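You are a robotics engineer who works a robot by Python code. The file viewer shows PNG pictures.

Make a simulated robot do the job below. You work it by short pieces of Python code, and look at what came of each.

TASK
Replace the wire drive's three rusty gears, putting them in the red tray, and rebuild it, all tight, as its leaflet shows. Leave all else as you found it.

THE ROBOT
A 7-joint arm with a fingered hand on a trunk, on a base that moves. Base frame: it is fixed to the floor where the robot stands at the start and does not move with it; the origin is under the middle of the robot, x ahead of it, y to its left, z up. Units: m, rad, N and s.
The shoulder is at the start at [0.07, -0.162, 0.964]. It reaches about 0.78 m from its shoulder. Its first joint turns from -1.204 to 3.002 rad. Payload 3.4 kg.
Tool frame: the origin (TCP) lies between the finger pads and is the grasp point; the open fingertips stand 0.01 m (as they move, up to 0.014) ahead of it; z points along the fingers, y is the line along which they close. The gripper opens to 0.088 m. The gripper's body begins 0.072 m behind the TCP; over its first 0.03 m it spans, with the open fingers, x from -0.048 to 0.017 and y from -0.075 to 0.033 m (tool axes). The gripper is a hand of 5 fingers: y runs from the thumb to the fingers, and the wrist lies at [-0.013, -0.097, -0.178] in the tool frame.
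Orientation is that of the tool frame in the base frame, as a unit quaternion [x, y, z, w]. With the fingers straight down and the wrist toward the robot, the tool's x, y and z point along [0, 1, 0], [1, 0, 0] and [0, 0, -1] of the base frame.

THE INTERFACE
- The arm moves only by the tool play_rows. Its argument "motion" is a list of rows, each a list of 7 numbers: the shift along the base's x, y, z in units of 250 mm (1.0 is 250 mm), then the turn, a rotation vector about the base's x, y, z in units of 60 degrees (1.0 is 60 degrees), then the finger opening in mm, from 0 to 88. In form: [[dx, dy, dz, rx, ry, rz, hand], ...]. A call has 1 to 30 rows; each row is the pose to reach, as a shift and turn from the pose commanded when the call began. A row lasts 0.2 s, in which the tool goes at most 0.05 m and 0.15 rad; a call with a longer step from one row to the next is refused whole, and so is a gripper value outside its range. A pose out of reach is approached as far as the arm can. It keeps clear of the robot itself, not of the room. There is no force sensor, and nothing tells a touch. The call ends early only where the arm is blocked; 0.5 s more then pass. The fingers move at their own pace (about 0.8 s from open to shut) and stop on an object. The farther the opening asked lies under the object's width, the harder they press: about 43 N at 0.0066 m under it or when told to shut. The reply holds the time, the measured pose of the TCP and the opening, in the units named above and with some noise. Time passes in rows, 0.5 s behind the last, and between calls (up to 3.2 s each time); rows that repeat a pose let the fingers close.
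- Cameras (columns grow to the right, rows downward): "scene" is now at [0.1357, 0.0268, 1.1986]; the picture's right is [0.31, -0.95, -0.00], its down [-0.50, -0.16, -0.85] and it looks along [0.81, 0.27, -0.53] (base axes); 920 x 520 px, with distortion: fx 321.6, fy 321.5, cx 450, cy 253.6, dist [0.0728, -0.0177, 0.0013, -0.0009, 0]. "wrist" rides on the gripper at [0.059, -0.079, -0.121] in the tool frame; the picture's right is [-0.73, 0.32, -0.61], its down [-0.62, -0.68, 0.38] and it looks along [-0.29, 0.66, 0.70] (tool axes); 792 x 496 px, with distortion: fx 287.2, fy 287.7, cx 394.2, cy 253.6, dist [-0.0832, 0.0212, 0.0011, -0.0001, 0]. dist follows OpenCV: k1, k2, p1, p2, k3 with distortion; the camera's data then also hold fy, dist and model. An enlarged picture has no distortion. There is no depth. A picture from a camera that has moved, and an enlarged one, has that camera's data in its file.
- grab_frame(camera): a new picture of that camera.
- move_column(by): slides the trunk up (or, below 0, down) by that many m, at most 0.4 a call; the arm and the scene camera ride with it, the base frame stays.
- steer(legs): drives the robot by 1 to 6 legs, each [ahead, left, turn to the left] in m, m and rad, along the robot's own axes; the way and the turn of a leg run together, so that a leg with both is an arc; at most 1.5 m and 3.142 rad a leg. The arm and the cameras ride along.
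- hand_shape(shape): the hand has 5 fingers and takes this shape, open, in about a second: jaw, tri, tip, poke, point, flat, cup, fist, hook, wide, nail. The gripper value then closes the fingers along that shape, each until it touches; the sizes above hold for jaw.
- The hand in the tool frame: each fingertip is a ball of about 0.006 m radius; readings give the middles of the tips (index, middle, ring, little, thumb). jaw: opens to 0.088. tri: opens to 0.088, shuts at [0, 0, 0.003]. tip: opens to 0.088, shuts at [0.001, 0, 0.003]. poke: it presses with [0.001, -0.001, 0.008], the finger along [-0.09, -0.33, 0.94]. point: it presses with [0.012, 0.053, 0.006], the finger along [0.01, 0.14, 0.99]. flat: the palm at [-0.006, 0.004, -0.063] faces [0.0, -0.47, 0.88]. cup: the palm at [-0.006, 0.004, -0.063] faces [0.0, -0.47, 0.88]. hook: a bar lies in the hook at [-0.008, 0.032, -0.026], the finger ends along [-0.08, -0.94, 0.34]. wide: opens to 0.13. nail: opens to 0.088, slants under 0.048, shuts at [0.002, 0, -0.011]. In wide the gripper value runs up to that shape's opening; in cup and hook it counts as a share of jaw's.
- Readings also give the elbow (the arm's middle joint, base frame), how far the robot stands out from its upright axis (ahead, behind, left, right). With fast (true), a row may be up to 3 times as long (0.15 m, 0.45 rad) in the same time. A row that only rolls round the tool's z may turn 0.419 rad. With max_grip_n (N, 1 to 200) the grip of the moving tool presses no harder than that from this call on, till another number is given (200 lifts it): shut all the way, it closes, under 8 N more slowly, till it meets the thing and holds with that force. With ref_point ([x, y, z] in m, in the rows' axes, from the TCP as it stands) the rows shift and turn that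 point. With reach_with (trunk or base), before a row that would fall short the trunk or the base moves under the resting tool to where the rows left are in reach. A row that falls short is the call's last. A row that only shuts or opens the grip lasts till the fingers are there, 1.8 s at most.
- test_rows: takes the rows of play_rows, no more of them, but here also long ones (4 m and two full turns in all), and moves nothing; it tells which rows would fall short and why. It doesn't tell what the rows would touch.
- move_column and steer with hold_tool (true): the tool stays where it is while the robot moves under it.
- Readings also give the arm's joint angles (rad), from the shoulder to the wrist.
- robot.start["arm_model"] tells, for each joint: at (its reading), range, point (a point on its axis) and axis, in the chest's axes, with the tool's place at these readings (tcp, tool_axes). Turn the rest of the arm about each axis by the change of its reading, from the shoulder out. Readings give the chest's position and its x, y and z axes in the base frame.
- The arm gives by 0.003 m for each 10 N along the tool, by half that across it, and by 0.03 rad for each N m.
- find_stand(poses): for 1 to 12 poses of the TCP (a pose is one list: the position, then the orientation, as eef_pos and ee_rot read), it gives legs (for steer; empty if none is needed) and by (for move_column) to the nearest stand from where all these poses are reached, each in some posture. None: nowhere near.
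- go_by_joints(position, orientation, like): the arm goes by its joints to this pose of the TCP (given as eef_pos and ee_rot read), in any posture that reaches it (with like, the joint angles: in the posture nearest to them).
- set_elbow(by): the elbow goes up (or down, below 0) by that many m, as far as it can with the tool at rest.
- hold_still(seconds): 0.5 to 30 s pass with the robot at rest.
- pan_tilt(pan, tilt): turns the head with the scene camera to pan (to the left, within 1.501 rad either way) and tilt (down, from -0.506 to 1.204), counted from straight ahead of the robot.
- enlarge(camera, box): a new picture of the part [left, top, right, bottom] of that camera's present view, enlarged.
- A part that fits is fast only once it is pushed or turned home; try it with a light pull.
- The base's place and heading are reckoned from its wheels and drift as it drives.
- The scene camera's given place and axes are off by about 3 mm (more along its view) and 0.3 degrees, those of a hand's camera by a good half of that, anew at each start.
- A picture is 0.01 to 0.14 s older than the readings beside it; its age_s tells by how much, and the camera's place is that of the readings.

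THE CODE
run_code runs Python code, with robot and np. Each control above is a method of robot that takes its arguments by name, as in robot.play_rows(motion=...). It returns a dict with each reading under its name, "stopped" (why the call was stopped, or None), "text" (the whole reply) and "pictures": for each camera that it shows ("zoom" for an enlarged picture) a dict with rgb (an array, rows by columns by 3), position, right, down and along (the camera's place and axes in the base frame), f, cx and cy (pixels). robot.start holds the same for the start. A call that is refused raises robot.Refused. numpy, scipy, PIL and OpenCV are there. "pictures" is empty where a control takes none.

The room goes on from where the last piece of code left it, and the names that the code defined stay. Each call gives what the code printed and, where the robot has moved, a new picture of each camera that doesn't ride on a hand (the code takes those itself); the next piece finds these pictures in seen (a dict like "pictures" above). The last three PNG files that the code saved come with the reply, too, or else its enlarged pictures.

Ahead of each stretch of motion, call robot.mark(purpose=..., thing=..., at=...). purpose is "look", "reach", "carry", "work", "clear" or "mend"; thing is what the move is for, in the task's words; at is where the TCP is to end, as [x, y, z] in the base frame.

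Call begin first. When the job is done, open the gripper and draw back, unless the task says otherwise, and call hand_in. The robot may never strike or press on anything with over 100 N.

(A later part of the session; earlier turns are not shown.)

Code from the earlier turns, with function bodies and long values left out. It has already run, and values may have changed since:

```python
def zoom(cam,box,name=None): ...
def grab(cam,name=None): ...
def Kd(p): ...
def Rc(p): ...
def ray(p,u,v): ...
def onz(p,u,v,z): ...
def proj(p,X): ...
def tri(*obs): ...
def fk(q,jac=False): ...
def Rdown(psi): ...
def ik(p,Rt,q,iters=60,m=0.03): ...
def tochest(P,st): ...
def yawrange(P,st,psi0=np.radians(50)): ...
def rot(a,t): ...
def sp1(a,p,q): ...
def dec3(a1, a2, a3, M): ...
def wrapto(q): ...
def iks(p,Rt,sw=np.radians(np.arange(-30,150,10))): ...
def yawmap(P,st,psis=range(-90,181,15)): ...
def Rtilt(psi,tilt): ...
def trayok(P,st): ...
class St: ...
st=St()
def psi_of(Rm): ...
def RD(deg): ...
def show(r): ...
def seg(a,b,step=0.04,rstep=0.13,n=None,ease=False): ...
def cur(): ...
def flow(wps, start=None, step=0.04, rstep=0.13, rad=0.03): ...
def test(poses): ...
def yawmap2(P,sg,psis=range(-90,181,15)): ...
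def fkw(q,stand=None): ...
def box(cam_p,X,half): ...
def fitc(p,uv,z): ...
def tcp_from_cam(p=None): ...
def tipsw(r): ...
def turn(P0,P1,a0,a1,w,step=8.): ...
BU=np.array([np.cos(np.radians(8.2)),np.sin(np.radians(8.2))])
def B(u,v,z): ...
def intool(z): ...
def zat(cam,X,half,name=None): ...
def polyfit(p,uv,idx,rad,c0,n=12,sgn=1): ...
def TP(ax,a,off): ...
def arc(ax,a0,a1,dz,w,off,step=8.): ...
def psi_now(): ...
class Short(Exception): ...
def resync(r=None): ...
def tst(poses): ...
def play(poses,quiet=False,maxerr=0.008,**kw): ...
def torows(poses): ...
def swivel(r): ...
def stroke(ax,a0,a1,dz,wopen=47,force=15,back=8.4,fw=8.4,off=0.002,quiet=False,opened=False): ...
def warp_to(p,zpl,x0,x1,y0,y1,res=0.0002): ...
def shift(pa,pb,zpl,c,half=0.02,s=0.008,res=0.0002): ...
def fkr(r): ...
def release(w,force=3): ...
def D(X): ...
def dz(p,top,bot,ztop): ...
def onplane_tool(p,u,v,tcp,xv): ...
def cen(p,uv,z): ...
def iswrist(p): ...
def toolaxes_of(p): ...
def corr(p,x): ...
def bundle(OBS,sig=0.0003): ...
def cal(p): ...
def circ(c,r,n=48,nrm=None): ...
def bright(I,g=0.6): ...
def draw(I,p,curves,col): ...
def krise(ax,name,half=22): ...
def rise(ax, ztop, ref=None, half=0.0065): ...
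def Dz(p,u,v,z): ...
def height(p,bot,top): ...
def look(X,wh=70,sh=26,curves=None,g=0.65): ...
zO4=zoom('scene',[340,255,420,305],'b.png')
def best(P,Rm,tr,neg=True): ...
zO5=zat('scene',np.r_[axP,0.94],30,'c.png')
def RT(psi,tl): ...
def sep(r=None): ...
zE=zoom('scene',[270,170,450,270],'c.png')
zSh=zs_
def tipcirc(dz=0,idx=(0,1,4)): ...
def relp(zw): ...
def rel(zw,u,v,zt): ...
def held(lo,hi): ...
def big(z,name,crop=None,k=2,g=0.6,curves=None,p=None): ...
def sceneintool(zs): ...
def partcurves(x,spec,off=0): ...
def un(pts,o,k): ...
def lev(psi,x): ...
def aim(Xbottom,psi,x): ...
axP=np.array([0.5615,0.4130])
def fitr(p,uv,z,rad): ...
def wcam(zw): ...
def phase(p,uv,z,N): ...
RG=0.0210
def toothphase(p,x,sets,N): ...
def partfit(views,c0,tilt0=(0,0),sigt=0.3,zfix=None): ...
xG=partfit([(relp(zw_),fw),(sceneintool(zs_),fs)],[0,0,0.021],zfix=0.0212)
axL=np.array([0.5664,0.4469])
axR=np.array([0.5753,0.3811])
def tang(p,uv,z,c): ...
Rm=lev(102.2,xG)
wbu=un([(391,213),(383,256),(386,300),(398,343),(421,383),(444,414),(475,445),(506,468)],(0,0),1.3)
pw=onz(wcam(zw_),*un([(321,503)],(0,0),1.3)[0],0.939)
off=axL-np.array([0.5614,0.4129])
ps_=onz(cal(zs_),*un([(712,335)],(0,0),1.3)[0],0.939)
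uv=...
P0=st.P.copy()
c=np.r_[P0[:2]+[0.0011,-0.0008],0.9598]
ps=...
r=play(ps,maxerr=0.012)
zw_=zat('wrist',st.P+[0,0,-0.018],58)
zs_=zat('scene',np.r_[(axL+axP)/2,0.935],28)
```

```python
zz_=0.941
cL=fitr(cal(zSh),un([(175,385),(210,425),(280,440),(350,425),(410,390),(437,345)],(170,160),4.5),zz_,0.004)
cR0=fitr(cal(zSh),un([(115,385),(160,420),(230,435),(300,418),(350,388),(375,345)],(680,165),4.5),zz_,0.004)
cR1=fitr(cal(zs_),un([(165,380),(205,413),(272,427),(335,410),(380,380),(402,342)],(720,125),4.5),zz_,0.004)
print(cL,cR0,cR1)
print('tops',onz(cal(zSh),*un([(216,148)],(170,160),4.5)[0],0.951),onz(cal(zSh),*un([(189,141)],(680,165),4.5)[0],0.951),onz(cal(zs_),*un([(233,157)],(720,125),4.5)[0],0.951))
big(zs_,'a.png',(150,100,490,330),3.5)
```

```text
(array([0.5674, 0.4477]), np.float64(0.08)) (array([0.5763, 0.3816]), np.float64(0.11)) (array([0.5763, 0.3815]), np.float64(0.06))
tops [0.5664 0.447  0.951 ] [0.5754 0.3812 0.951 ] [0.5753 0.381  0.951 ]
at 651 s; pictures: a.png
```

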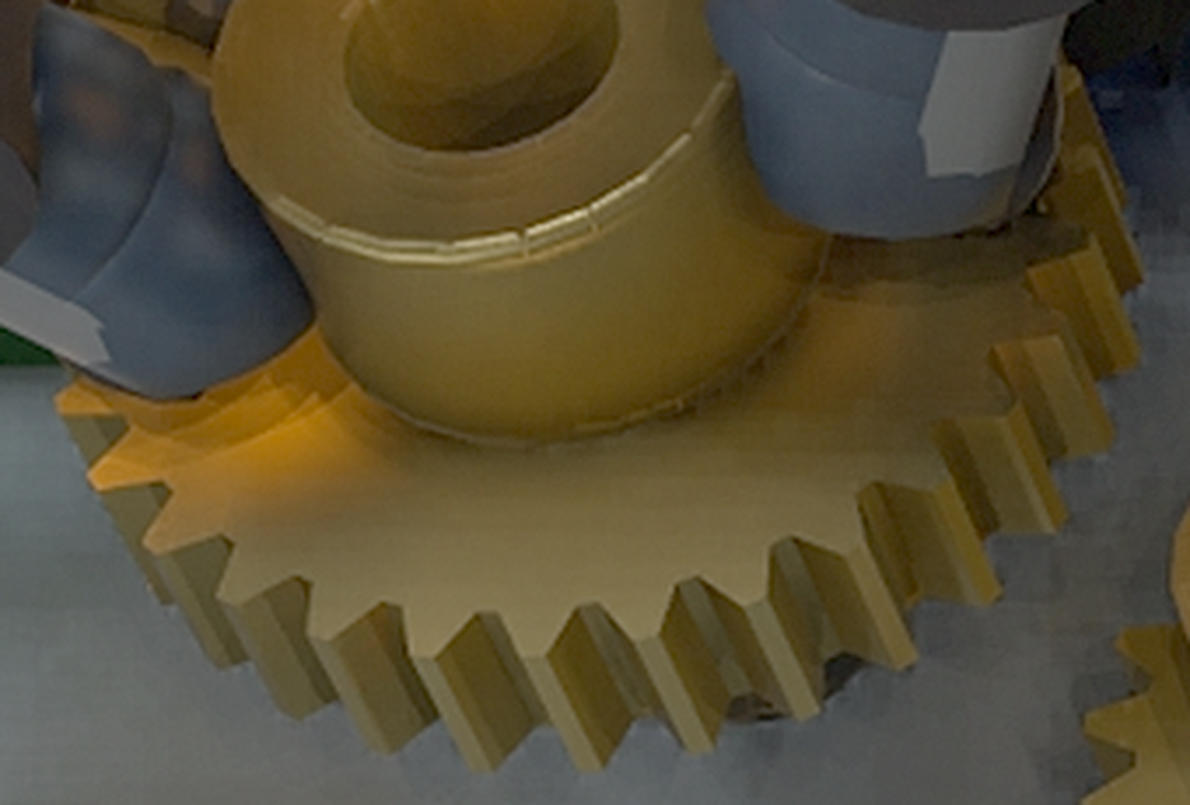

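```python
gbv=un([(163,600),(224,665),(296,717),(383,753),(483,771),(592,771),(700,752),(808,717),(907,666),(994,600),(1062,527),(1110,447),(1137,364),(1141,282)],(150,100),3.5)
gtv=un([(58,405),(91,478),(149,545),(225,598),(320,638),(425,655),(536,654),(647,636),(756,600),(856,548),(943,484),(1013,412),(1062,335),(1089,248)],(150,100),3.5)
print(fitc(cal(zs_),gbv,0.941)[:2],fitr(cal(zs_),gbv,0.941,0.0214),fitr(cal(zs_),gbv,0.941,0.0212))
print(fitc(cal(zs_),gtv,0.949)[:2],onz(cal(zs_),*un([(373,146)],(0,0),1.3)[0],0.961))
a=fitc(cal(zE),[(262,185),(285,135),(340,114),(395,128),(417,165),(395,207),(335,224),(283,212)],0.942)[0];print('press L',a,np.linalg.norm(a[:2]-axL))
a=fitc(cal(zE),[(507,178),(530,131),(585,114),(637,132),(657,170),(635,212),(580,227),(528,212)],0.942)[0];print('press R',a,np.linalg.norm(a[:2]-axR))
for h in (0.940,0.941,0.942,0.943):print(h,fitc(cal(zO4),[(155,50),(175,100),(215,127),(265,133),(320,118),(368,78),(388,22)],h)[0],fitc(cal(zO5),[(170,15),(195,62),(260,87),(330,80),(390,40),(416,0)],h)[0])
```

```text
(array([0.5654, 0.446 , 0.0207]), np.float64(0.0001505263278399581)) (array([0.5661, 0.4465]), np.float64(0.56)) (array([0.5659, 0.4464]), np.float64(0.41))
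(array([0.5655, 0.4461, 0.021 ]), np.float64(0.00018366767556918587)) [0.5662 0.4467 0.961 ]
press L [0.607  0.4512 0.0206] 0.04079314987399337
press R [0.6159 0.3862 0.0206] 0.04089180360312604
0.94 [0.6091 0.4528 0.0199] [0.6087 0.4533 0.02  ]
0.941 [0.6085 0.4524 0.0199] [0.6078 0.4527 0.02  ]
0.942 [0.6079 0.452  0.0198] [0.607  0.4521 0.0199]
0.943 [0.6073 0.4516 0.0198] [0.6061 0.4515 0.0199]
at 651 s; pictures: none, as the robot has not moved
```

```python
big(zw_,'a.png',(200,30,600,430),2.5)
pw=onz(wcam(zw_),*un([(320,491)],(0,0),1.3)[0],0.939);ps_=onz(cal(zs_),*un([(712,335)],(0,0),1.3)[0],0.939);print(pw,ps_)
for z in (0.939,0.940,0.941,0.942):
    tw=onz(wcam(zw_),*un([(665,224)],(0,0),1.3)[0],z+0.02);ts=onz(cal(zs_),*un([(373,146)],(0,0),1.3)[0],z+0.02)
    print(z,'gear-pinion: wrist',(tw-pw)[:2]*1e3,'scene',(ts-ps_)[:2]*1e3)
print('bare shafts: scene',(onz(cal(zSh),*un([(216,148)],(170,160),4.5)[0],0.951)-onz(cal(zSh),479,306,0.939))[:2]*1e3)
print('bases', (fitr(cal(zSh),[(254,345),(268,353),(288,355),(308,346),(319,325)],0.921,0.005)[0]-fitr(cal(zSh),[(485,402),(497,408),(512,409),(528,402),(537,384)],0.921,0.004)[0])*1e3)
```

```text
[0.5612 0.4135 0.939 ] [0.5622 0.413  0.939 ]
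0.939 gear-pinion: wrist [ 5.5682 36.2595] scene [ 5.5263 34.9286]
0.94 gear-pinion: wrist [ 5.2613 35.4887] scene [ 4.7518 34.3173]
0.941 gear-pinion: wrist [ 4.9544 34.718 ] scene [ 3.9773 33.706 ]
0.942 gear-pinion: wrist [ 4.6474 33.9473] scene [ 3.2029 33.0947]
bare shafts: scene [ 4.703  34.1066]
bases [ 5.4448 34.0054]
at 651 s; pictures: a.png
```

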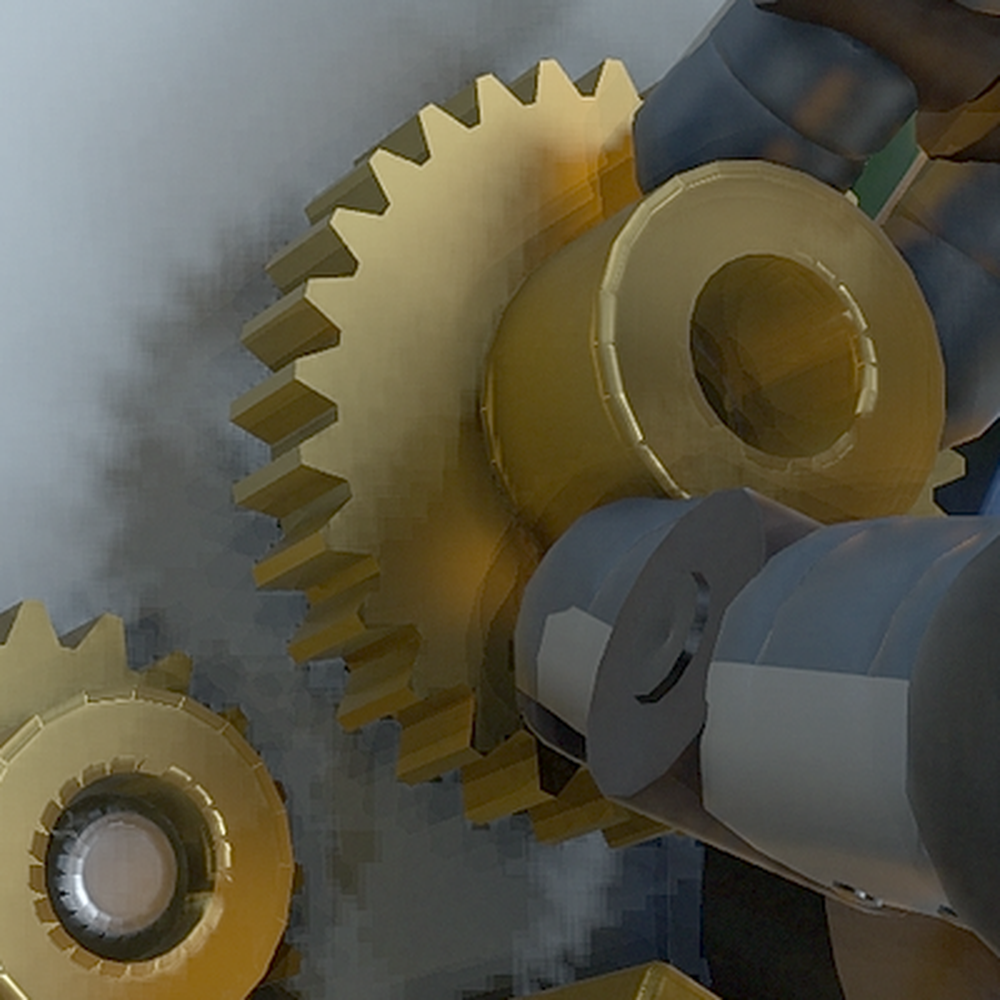

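```python
def spiral(c,Rm,r0,r1,n,per=8,a0=0.):
    return [(np.array(c)+(r0+(r1-r0)*i/max(n-1,1))*np.array([np.cos(a0+2*np.pi*i/per),np.sin(a0+2*np.pi*i/per),0]),Rm,0) for i in range(n)]
c=np.r_[st.P[:2]+[0.0006,0.0004],0.9602]
ps=[(np.r_[st.P[:2],0.958],Rm,0),(np.r_[st.P[:2],0.9612],Rm,0)]+spiral(c,Rm,0.0003,0.0014,16)+[(c,Rm,0),(c+[0,0,-0.002],Rm,0),(c+[0,0,-0.004],Rm,0)]
r=play(ps,maxerr=0.012);print(r['fingertips'])
zw_=zat('wrist',st.P+[0,0,-0.018],58);zs_=zat('scene',np.r_[(axL+axP)/2,0.935],28)
big(zw_,'a.png',k=1.3,curves=partcurves(xG,[(RG*1.02,0),(0.0106,0.0204)]),p=relp(zw_));big(zs_,'b.png',k=1.3)
```

```text
t 655.5 pos [0.5697 0.4472 0.957 ] err mm [2.4 1.6 0.8] rot err deg [-0.25  0.28 -0.25] psi 101.9 w 0.0119 stopped None
   q [1.915, 0.492, -1.805, 1.918, 1.876, -0.757, -0.026] chest [0.2051, 0.2234, 1.078]
[[0.0077, 0.0128, 0.0031], [-0.0063, 0.0099, 0.0037], [-0.0213, -0.0028, -0.0555], [-0.0316, -0.0047, -0.0588], [0.001, -0.0128, 0.0018]]
at 656 s; pictures: scene, a.png, b.png
```

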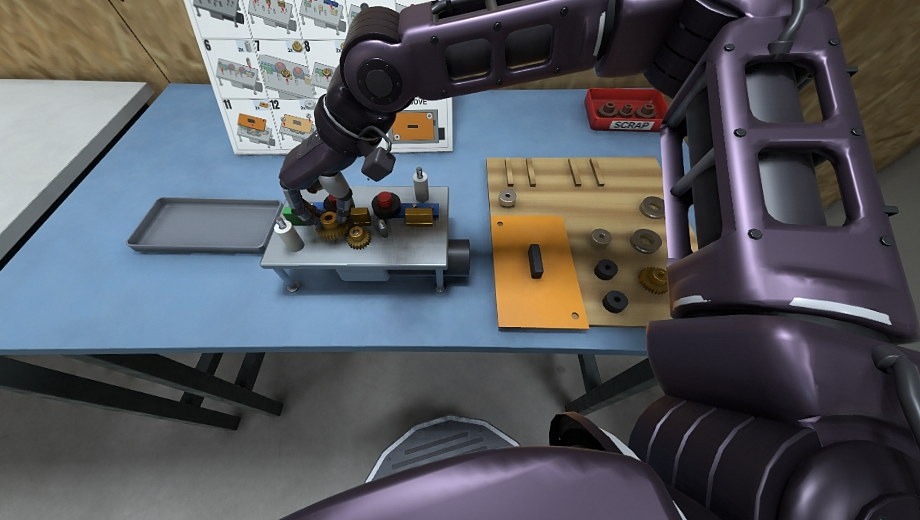

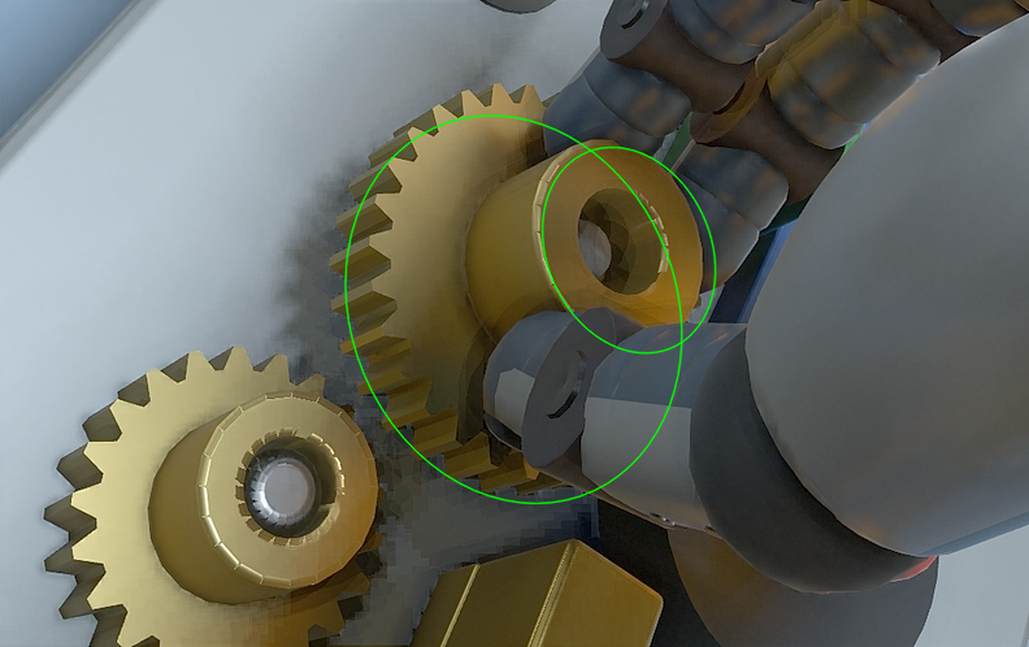

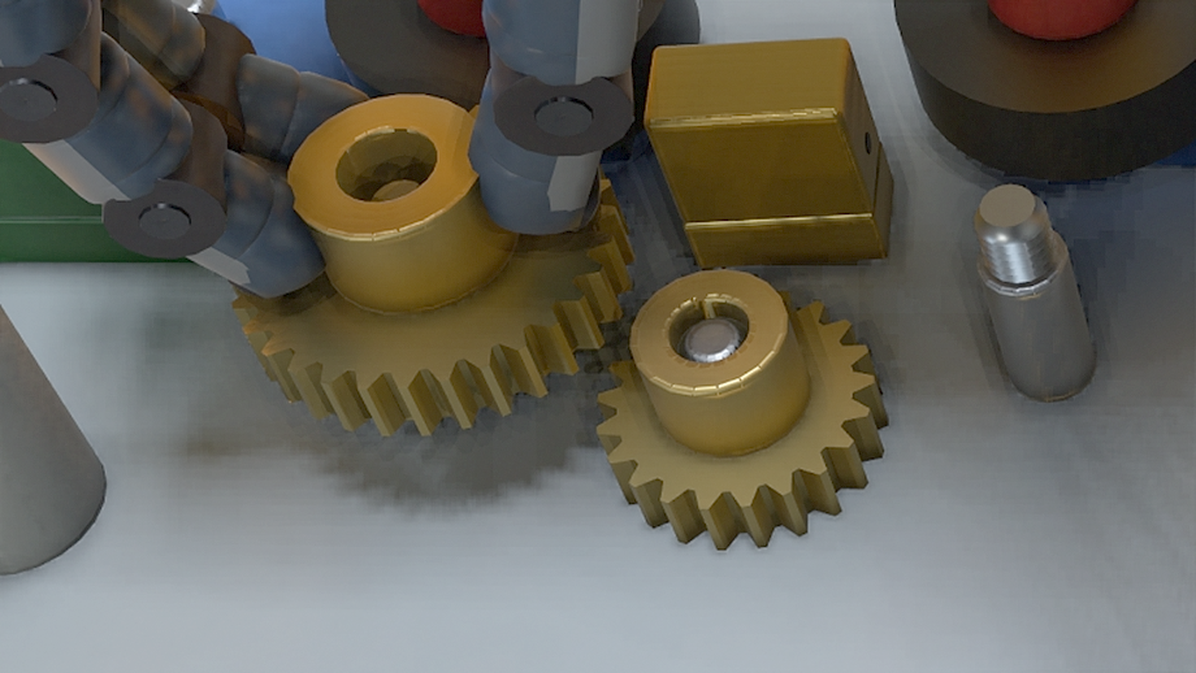

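```python
uv=un([(320,418),(353,432),(388,436),(426,434),(467,427),(506,414),(542,396),(575,373),(600,348),(620,320),(631,290)],(0,0),1.3)
zb_=0.9362;g=fitr(cal(zs_),uv,zb_,0.0212);t=tang(cal(zs_),uv,zb_,g[0]);print(g,np.round(t%360,1))
P31=360/31;ph=np.degrees(np.angle(np.exp(1j*np.radians((t[4:]+98.2)*31)).mean()))/31%P31;print('scene phase',ph,'want',P31/2)
wbu=un([(333,222),(331,262),(333,305),(341,348),(360,390),(385,426),(418,454),(452,475),(492,486)],(0,0),1.3)
g=fitr(wcam(zw_),wbu,zb_,0.0213);t=tang(wcam(zw_),wbu,zb_,g[0]);print(g,np.round(t%360,1));ph2=np.degrees(np.angle(np.exp(1j*np.radians((t[2:]+98.2)*31)).mean()))/31%P31;print('wrist phase',ph2)
pu=un([(194,351),(238,347),(277,355),(319,376),(153,369),(117,400),(90,443),(75,490),(71,541),(79,591)],(0,0),1.3)
print(phase(wcam(zw_),pu,0.929,21))
```

```text
(array([0.5668, 0.4465]), np.float64(0.27)) [160.8 172.8 183.4 194.5 206.5 218.2 229.9 241.8 252.8 264.2 275.7]
scene phase 2.735555455389825 want 5.806451612903226
(array([0.565 , 0.4472]), np.float64(0.25)) [208.2 219.6 231.6 243.3 255.4 267.  278.9 290.4 303. ]
wrist phase 5.271827241246258
(array([0.5595, 0.4126, 0.0157]), np.float64(11.444564235118337), np.float64(0.6401947322132483))
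at 656 s; pictures: none, as the robot has not moved
```

```python
zw,zs=look(np.r_[axL,0.94],wh=80,sh=30)
print(tcp_from_cam()[0], st.P)
```

```text
[0.5683 0.4464 0.9565] [0.5673 0.4456 0.9562]
at 656 s; pictures: a.png, b.png
```

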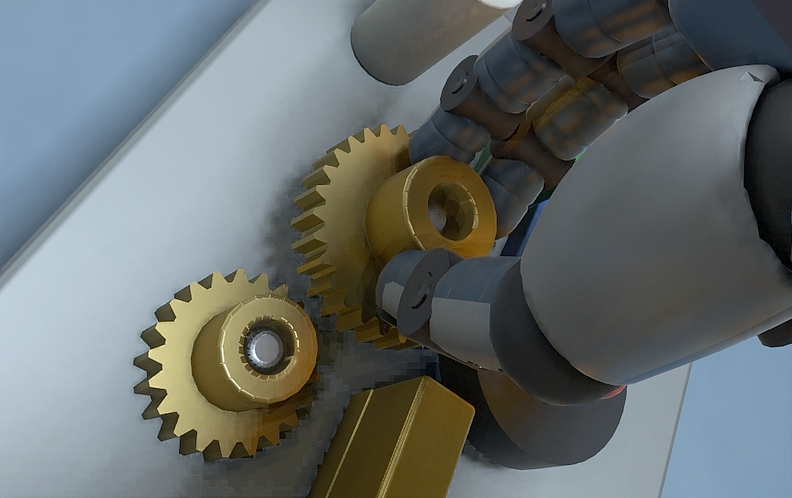

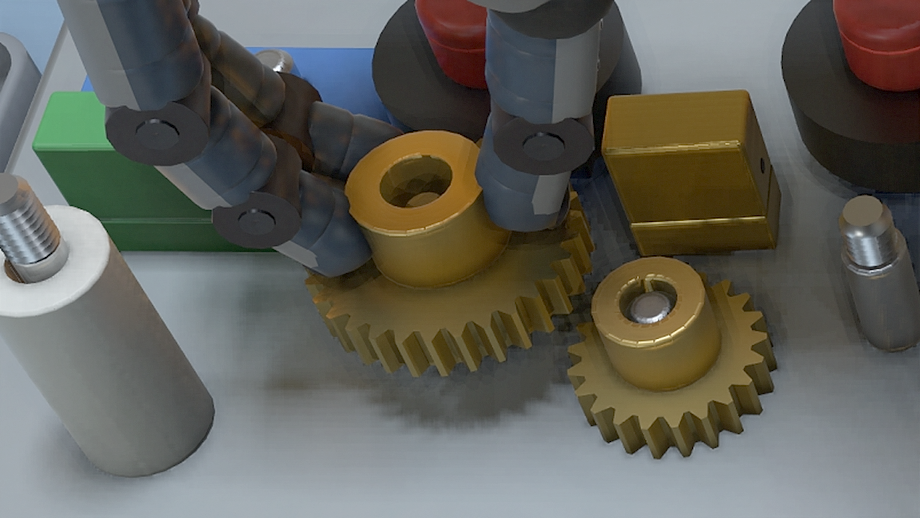

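```python
Rm=lev(103.5,xG)
robot.mark(purpose='carry',thing='new big gear onto the left shaft',at=[0.5663,0.4456,0.9427])
p1=(np.array([0.5665,0.4457,0.9515]),Rm,0);p2=(np.array([0.5663,0.4457,0.9445]),Rm,0)
r=play(seg(cur(),p1,n=2)+seg(p1,p2,n=4),maxerr=0.012)
zw,zs=look(np.r_[axL,0.935],wh=80,sh=30)
print(tcp_from_cam()[0], st.P);held(20,30)
```

```text
t 657.4 pos [0.5681 0.4463 0.9447] err mm [1.8 0.6 0.2] rot err deg [-0.24  0.27 -0.28] psi 103.2 w 0.013 stopped None
   q [1.887, 0.492, -1.81, 1.923, 1.859, -0.745, -0.047] chest [0.2051, 0.2235, 1.078]
[0.5684 0.4478 0.9452] [0.5663 0.4457 0.9445]
span 24.8
at 657 s; pictures: scene, a.png, b.png
```

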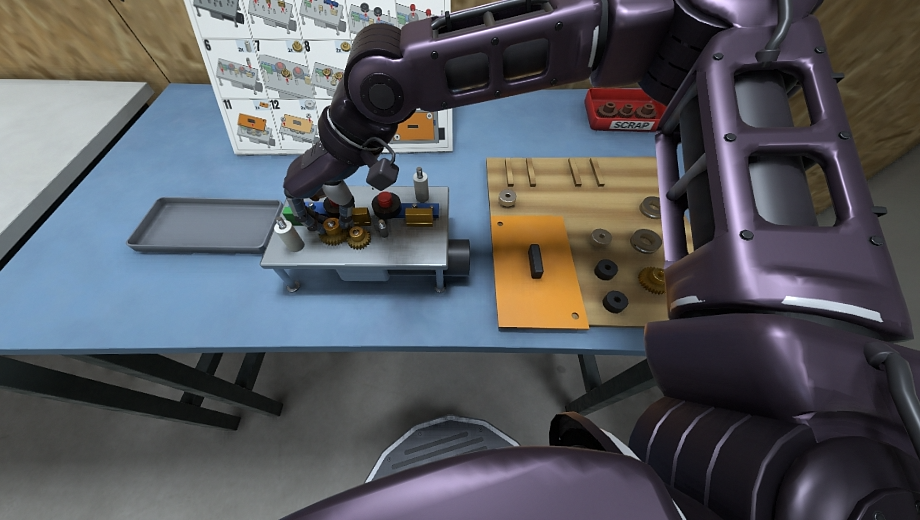

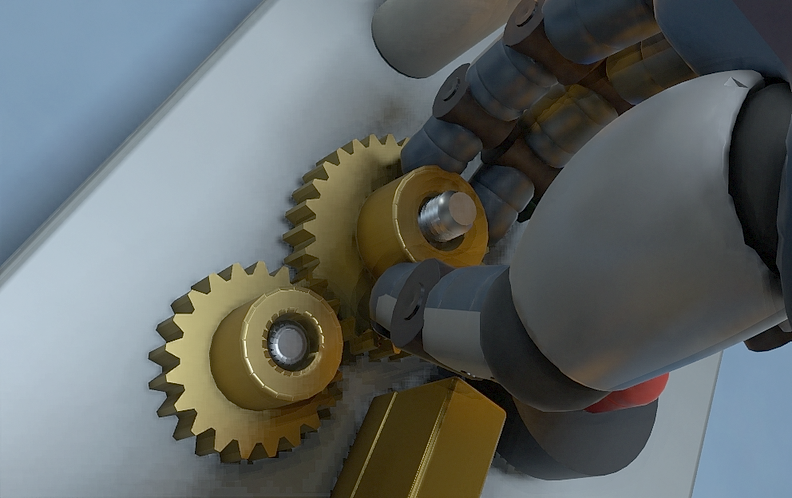

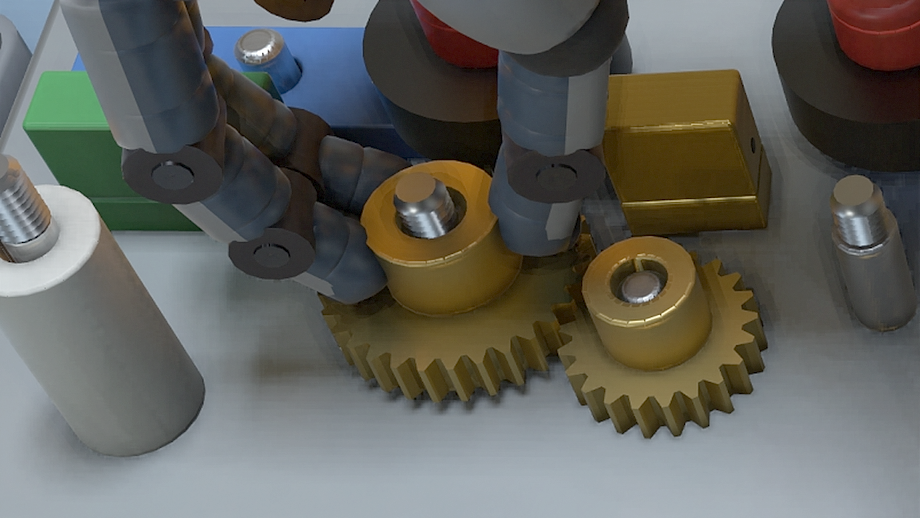

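```python
robot.mark(purpose='work',thing='press the new left gear home',at=[0.5663,0.4457,0.9427])
p3=(np.array([0.5660,0.4455,0.9380]),Rm,0)
r=play(seg(cur(),p3,n=3),maxerr=0.012)
zw,zs=look(np.r_[axL,0.935],wh=80,sh=30,curves=[circ(np.r_[axL,0.942],0.01035),circ(np.r_[axL,0.9295],0.0213)])
print(tcp_from_cam()[0], st.P);held(20,30)
```

```text
t 658.2 pos [0.5675 0.4468 0.9436] err mm [1.5 1.3 5.6] rot err deg [-0.09 -0.06 -0.4 ] psi 103.1 w 0.0136 stopped None
   q [1.88, 0.49, -1.813, 1.922, 1.848, -0.738, -0.044] chest [0.2046, 0.2235, 1.0783]
[0.5673 0.4476 0.9436] [0.566  0.4455 0.938 ]
span 24.8
at 658 s; pictures: scene, a.png, b.png
```

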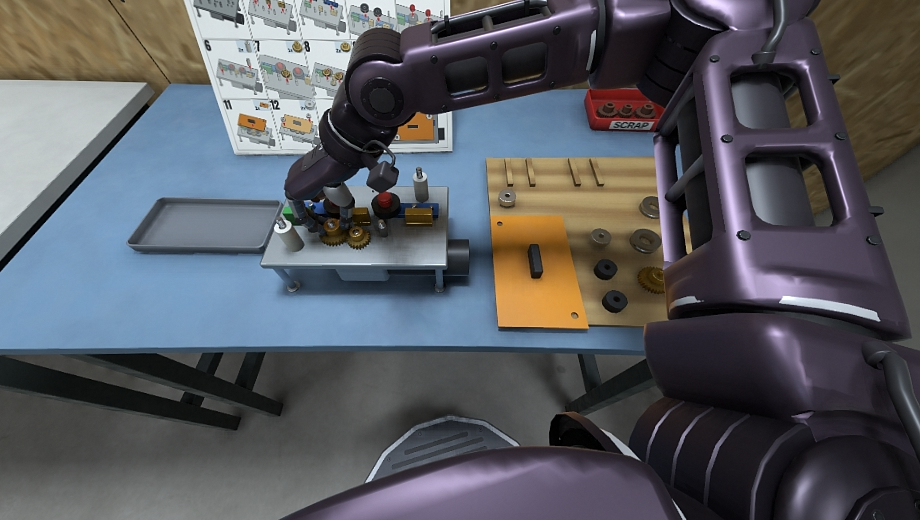

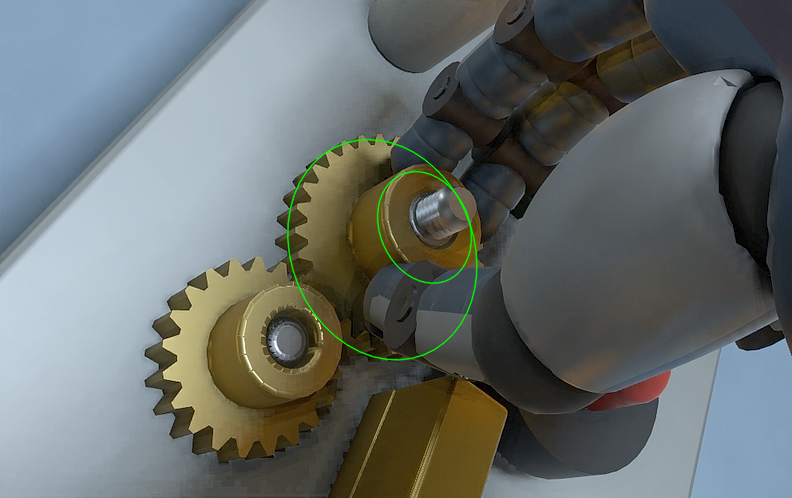

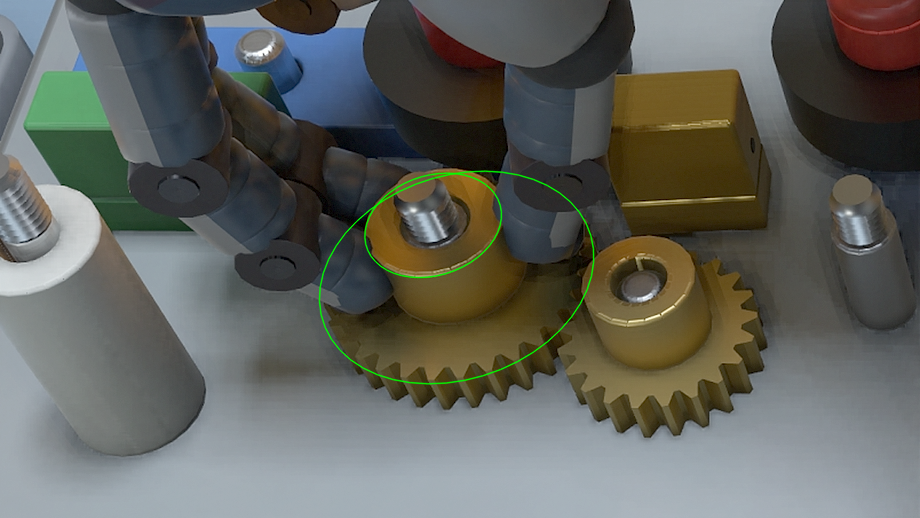

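```python
robot.mark(purpose='clear',thing='new left gear',at=[0.567,0.446,0.99])
pa=np.array([0.5668,0.4460,0.9425])
play([(pa,Rm,0)],quiet=True,max_grip_n=3)
play([(pa,Rm,27)],quiet=True)
G2=np.array([0.5962,-0.0072,0.876])
robot.mark(purpose='reach',thing='second new big gear',at=list(G2))
wps=[(np.array([0.567,0.446,1.008]),Rm,27),(np.array([0.585,0.20,1.0]),RD(94),30),(G2+[0,0,0.07],RD(86),32),(G2+[0,0,0.032],RD(86),32)]
ps=flow(wps,step=0.04,rad=0.03)
print(len(ps))
r=play(ps)
zw,zs=look(G2+[0,0,-0.005],wh=80,sh=30,curves=[circ(np.r_[G2[:2],0.877],0.01035),circ(np.r_[G2[:2],0.8645],0.0213)])
print(tcp_from_cam()[0], st.P)
```

```text
14
t 664.2 pos [ 0.5988 -0.008   0.9084] err mm [ 2.6 -0.8  0.4] rot err deg [-0.12 -0.11  0.1 ] psi 86.1 w 0.0305 stopped None
   q [1.578, 1.965, -1.559, 2.084, 2.131, -1.248, -1.075] chest [0.2053, 0.2226, 1.0829]
[ 0.5987 -0.0082  0.9091] [ 0.5962 -0.0072  0.908 ]
at 664 s; pictures: scene, a.png, b.png
```

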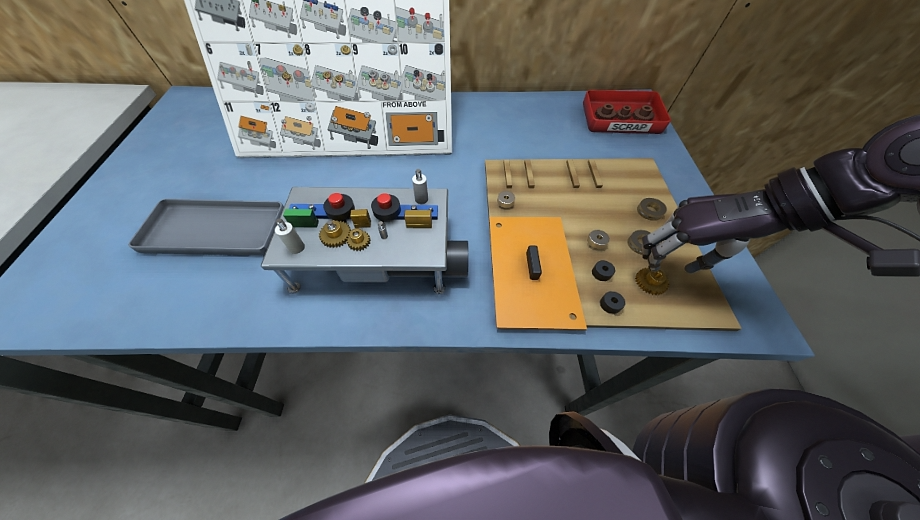

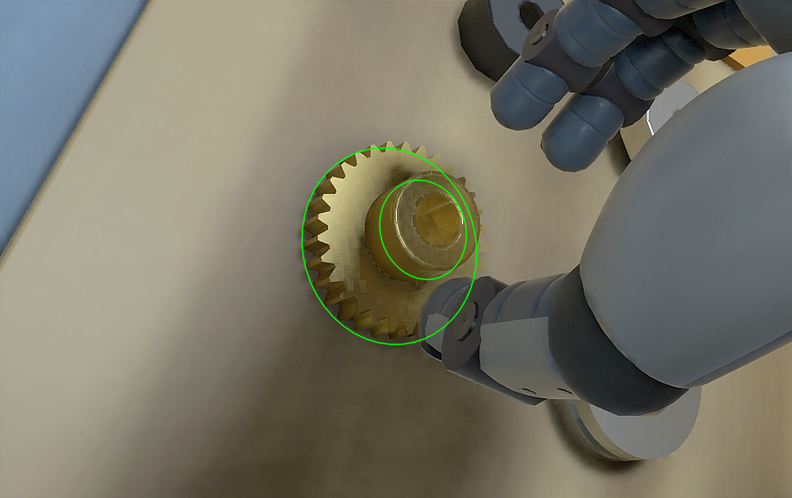

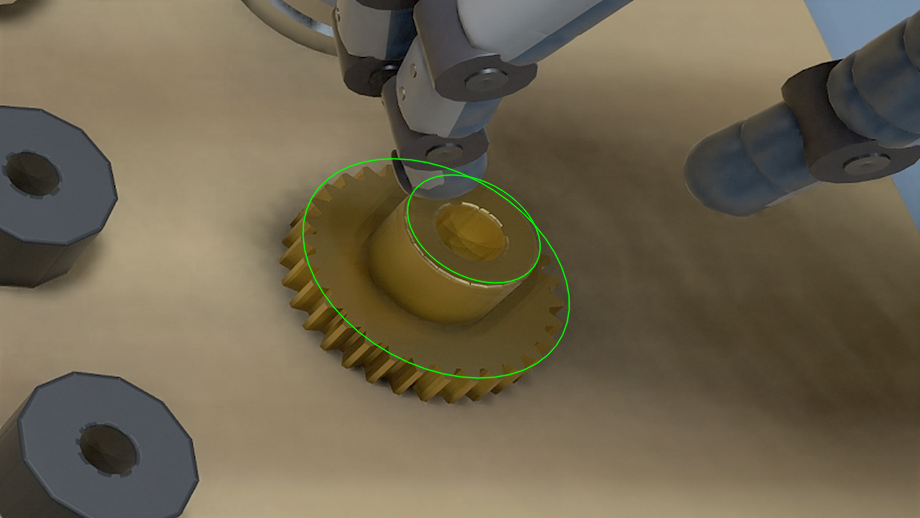

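```python
big(zw,'a.png',crop=(290,130,510,360),k=4,g=0.7)
for zt in (0.030,0.032,0.034): print(zt, rel(zw,437,219,zt)*1e3)
print(st.last['fingertips'])
```

```text
0.03 [ 1.7287  3.7174 30.    ]
0.032 [ 0.9611  4.8332 32.    ]
0.034 [ 0.1934  5.949  34.    ]
[[0.0062, 0.0207, 0.0026], [-0.0063, 0.022, 0.0027], [-0.0211, -0.0055, -0.0456], [-0.03, -0.0064, -0.052], [-0.0005, -0.023, 0.0033]]
at 664 s; pictures: a.png
```

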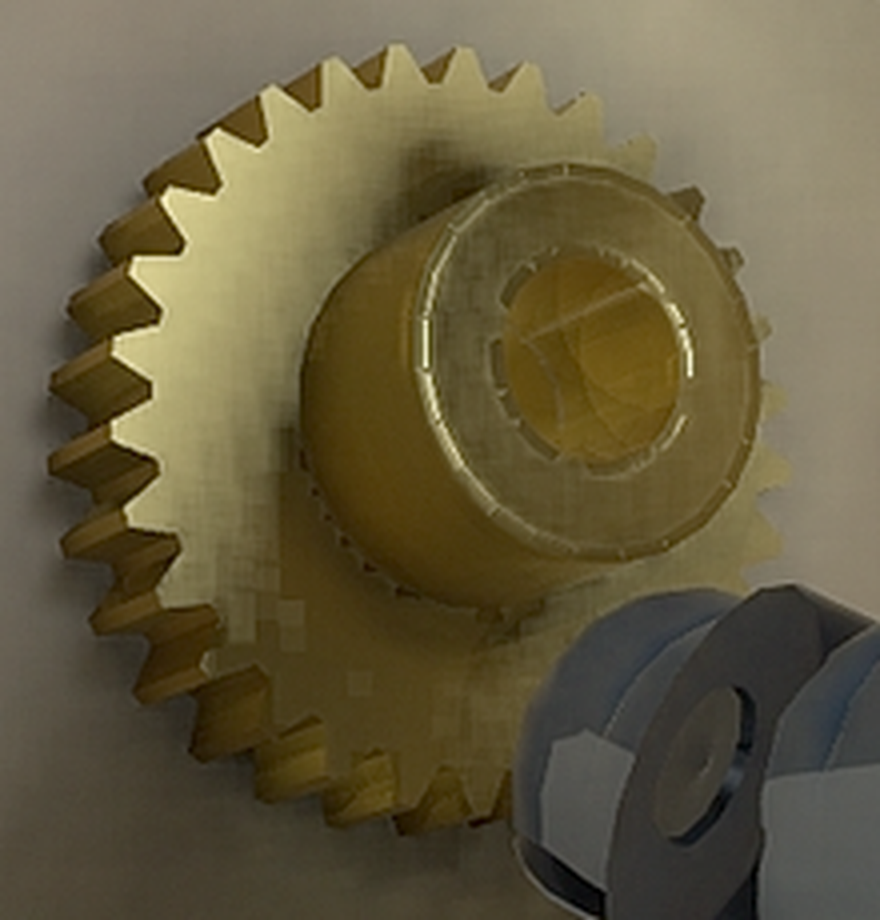

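```python
o=(290,130)
hub=un([(414,345),(445,205),(560,162),(700,210),(760,350),(735,480),(620,560),(490,522)],o,4)
tips=un([(398,46),(462,48),(530,64),(333,58),(270,86),(212,134),(166,194),(130,266),(114,346),(113,432),(127,520),(160,600),(592,95),(785,470),(780,550)],o,4)
pw=relp(zw)
for zt in (0.028,0.030,0.032,0.034):
    a=fitc(pw,hub,zt);b=fitc(pw,tips,zt+0.0125);print(zt,np.round(a[0]*1e3,2),round(a[1]*1e3,2),np.round(b[0]*1e3,2),round(b[1]*1e3,2))
ps_=cal(zs);print(onz(ps_,472,230,0.877),onz(ps_,472,230,0.879))
Pt,Rt=tcp_from_cam();print(Pt,Rt.T@(onz(ps_,472,230,0.877)-Pt)*1e3)
```

```text
0.028 [ 2.5   2.87 10.53] 0.42 [ 2.47  2.77 20.56] 0.19
0.03 [ 1.74  3.99 10.68] 0.42 [ 1.76  3.8  20.81] 0.19
0.032 [ 0.97  5.11 10.82] 0.43 [ 1.05  4.83 21.07] 0.2
0.034 [ 0.2   6.23 10.96] 0.43 [ 0.34  5.86 21.32] 0.2
[ 0.5957 -0.0069  0.877 ] [ 0.5944 -0.0057  0.879 ]
[ 0.5987 -0.0082  0.9091] [ 3.1527  1.0883 32.1261]
at 664 s; pictures: none, as the robot has not moved
```

```python
Pg=np.array([0.5958,-0.0047,0.876])
robot.mark(purpose='reach',thing='second new big gear',at=list(Pg))
a=(Pg+[0,0,0.016],RD(86),31);b=(Pg,RD(86),31)
r=play(seg(cur(),a,n=1)+[(Pg+[0,0,0.006],RD(86),31),(Pg+[0,0,0.001],RD(86),31),b])
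zw=zat('wrist',Pg+[0,0,-0.008],90)
big(zw,'a.png',k=1.4,g=0.7,curves=[circ([0,0.0015,0.0007],0.01035),circ([0,0.0015,0.0132],0.0213)],p=relp(zw))
print(tcp_from_cam()[0])
```

```text
t 665.3 pos [ 0.5983 -0.0035  0.8768] err mm [2.5 1.2 0.8] rot err deg [-0.11  0.    0.1 ] psi 86.1 w 0.0305 stopped None
   q [1.546, 1.951, -1.655, 2.082, 2.101, -1.143, -1.127] chest [0.2054, 0.2226, 1.0829]
[ 0.5976 -0.0034  0.8766]
at 665 s; pictures: scene, a.png
```

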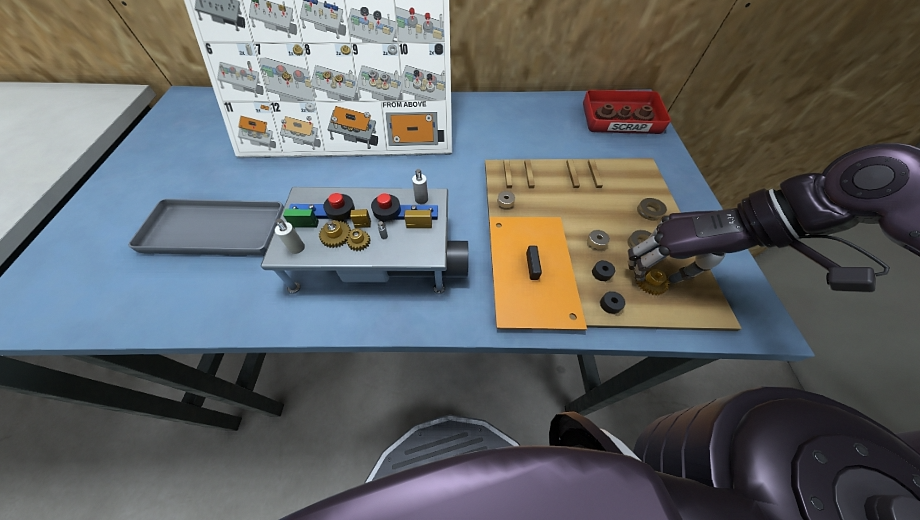

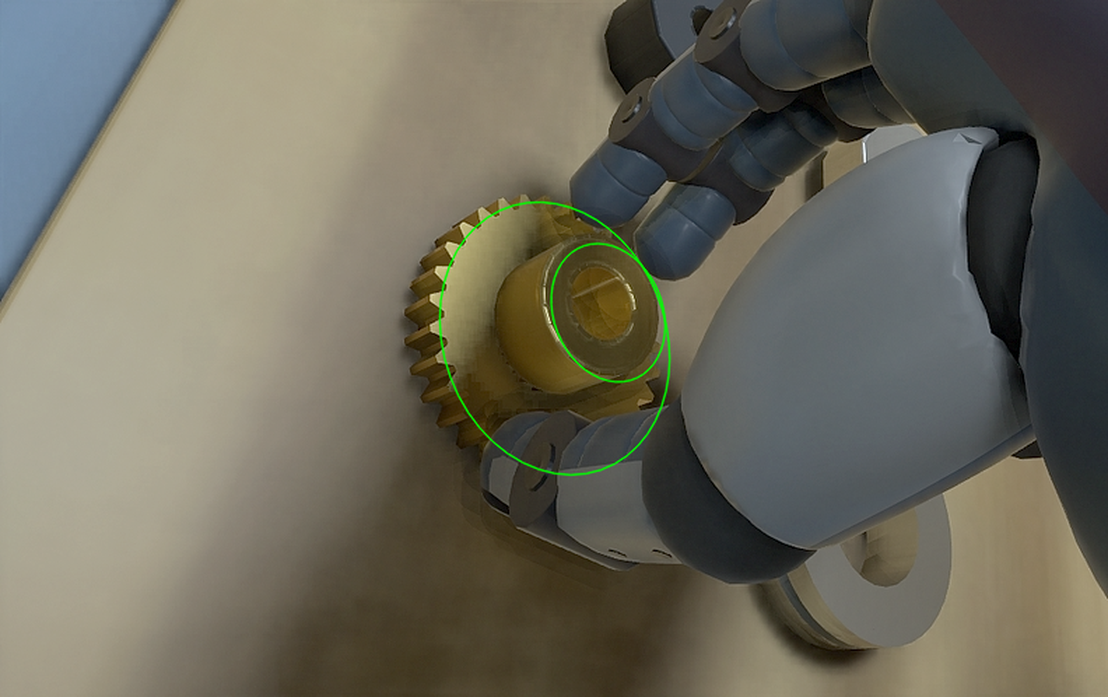

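```python
r=play([(Pg+[-0.0005,0,0],RD(86),0)],max_grip_n=10)
held(20,30);print(st.last['fingertips'])
zw=zat('wrist',Pg+[0,0,-0.008],70)
big(zw,'a.png',k=1.4,g=0.7,curves=[circ([0,0.0015,0.0007],0.01035),circ([0,0.0015,0.0132],0.0213)],p=relp(zw))
zP=zat('scene',np.r_[axP,0.93],30);big(zP,'b.png',k=1.4,g=0.7)
```

```text
t 666.9 pos [ 0.5989 -0.0042  0.8778] err mm [3.6 0.5 1.8] rot err deg [-0.   -0.11 -0.01] psi 86.0 w 0.0127 stopped None
   q [1.546, 1.953, -1.651, 2.084, 2.101, -1.145, -1.127] chest [0.2054, 0.2225, 1.0829]
span 24.8
[[0.008, 0.0135, 0.0045], [-0.0078, 0.0103, 0.0022], [-0.0209, -0.006, -0.0501], [-0.0291, -0.0062, -0.0556], [0.0001, -0.0129, 0.002]]
at 667 s; pictures: scene, a.png, b.png
```

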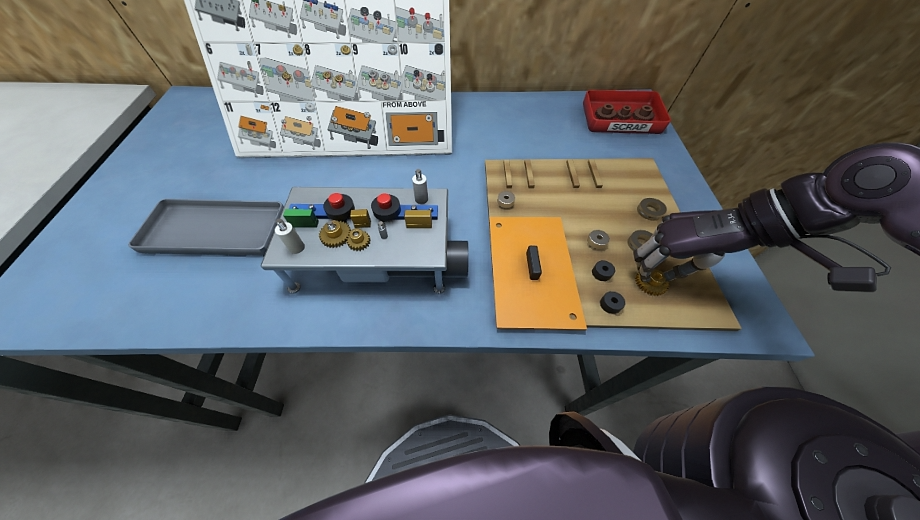

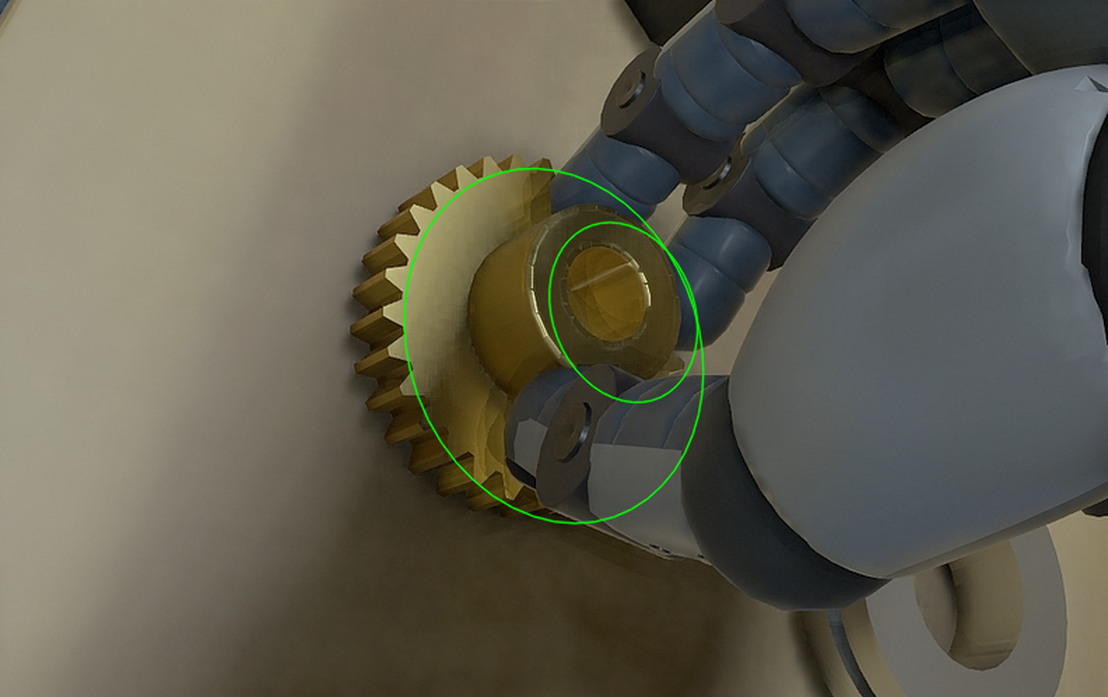

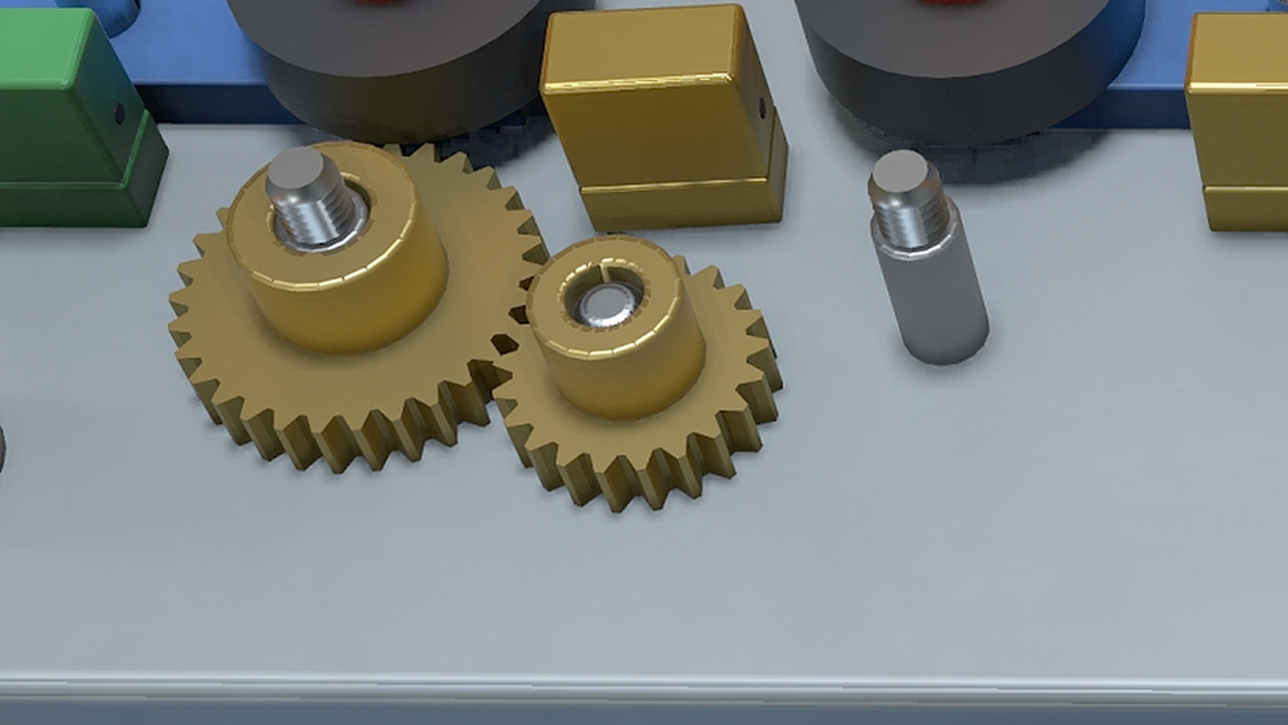

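```python
zP2=zat('scene',np.r_[axP,0.93],14);big(zP2,'b.png',crop=(200,0,720,520),k=2,g=0.7)
zR=zat('scene',np.r_[axR,0.94],14);big(zR,'a.png',crop=(200,0,720,520),k=2,g=0.7,curves=[circ(np.r_[axR,0.942],0.005),circ(np.r_[axR,0.951],0.003),circ(np.r_[axR,0.9215],0.005)],p=cal(zR))
```

```text
at 667 s; pictures: b.png, a.png
```

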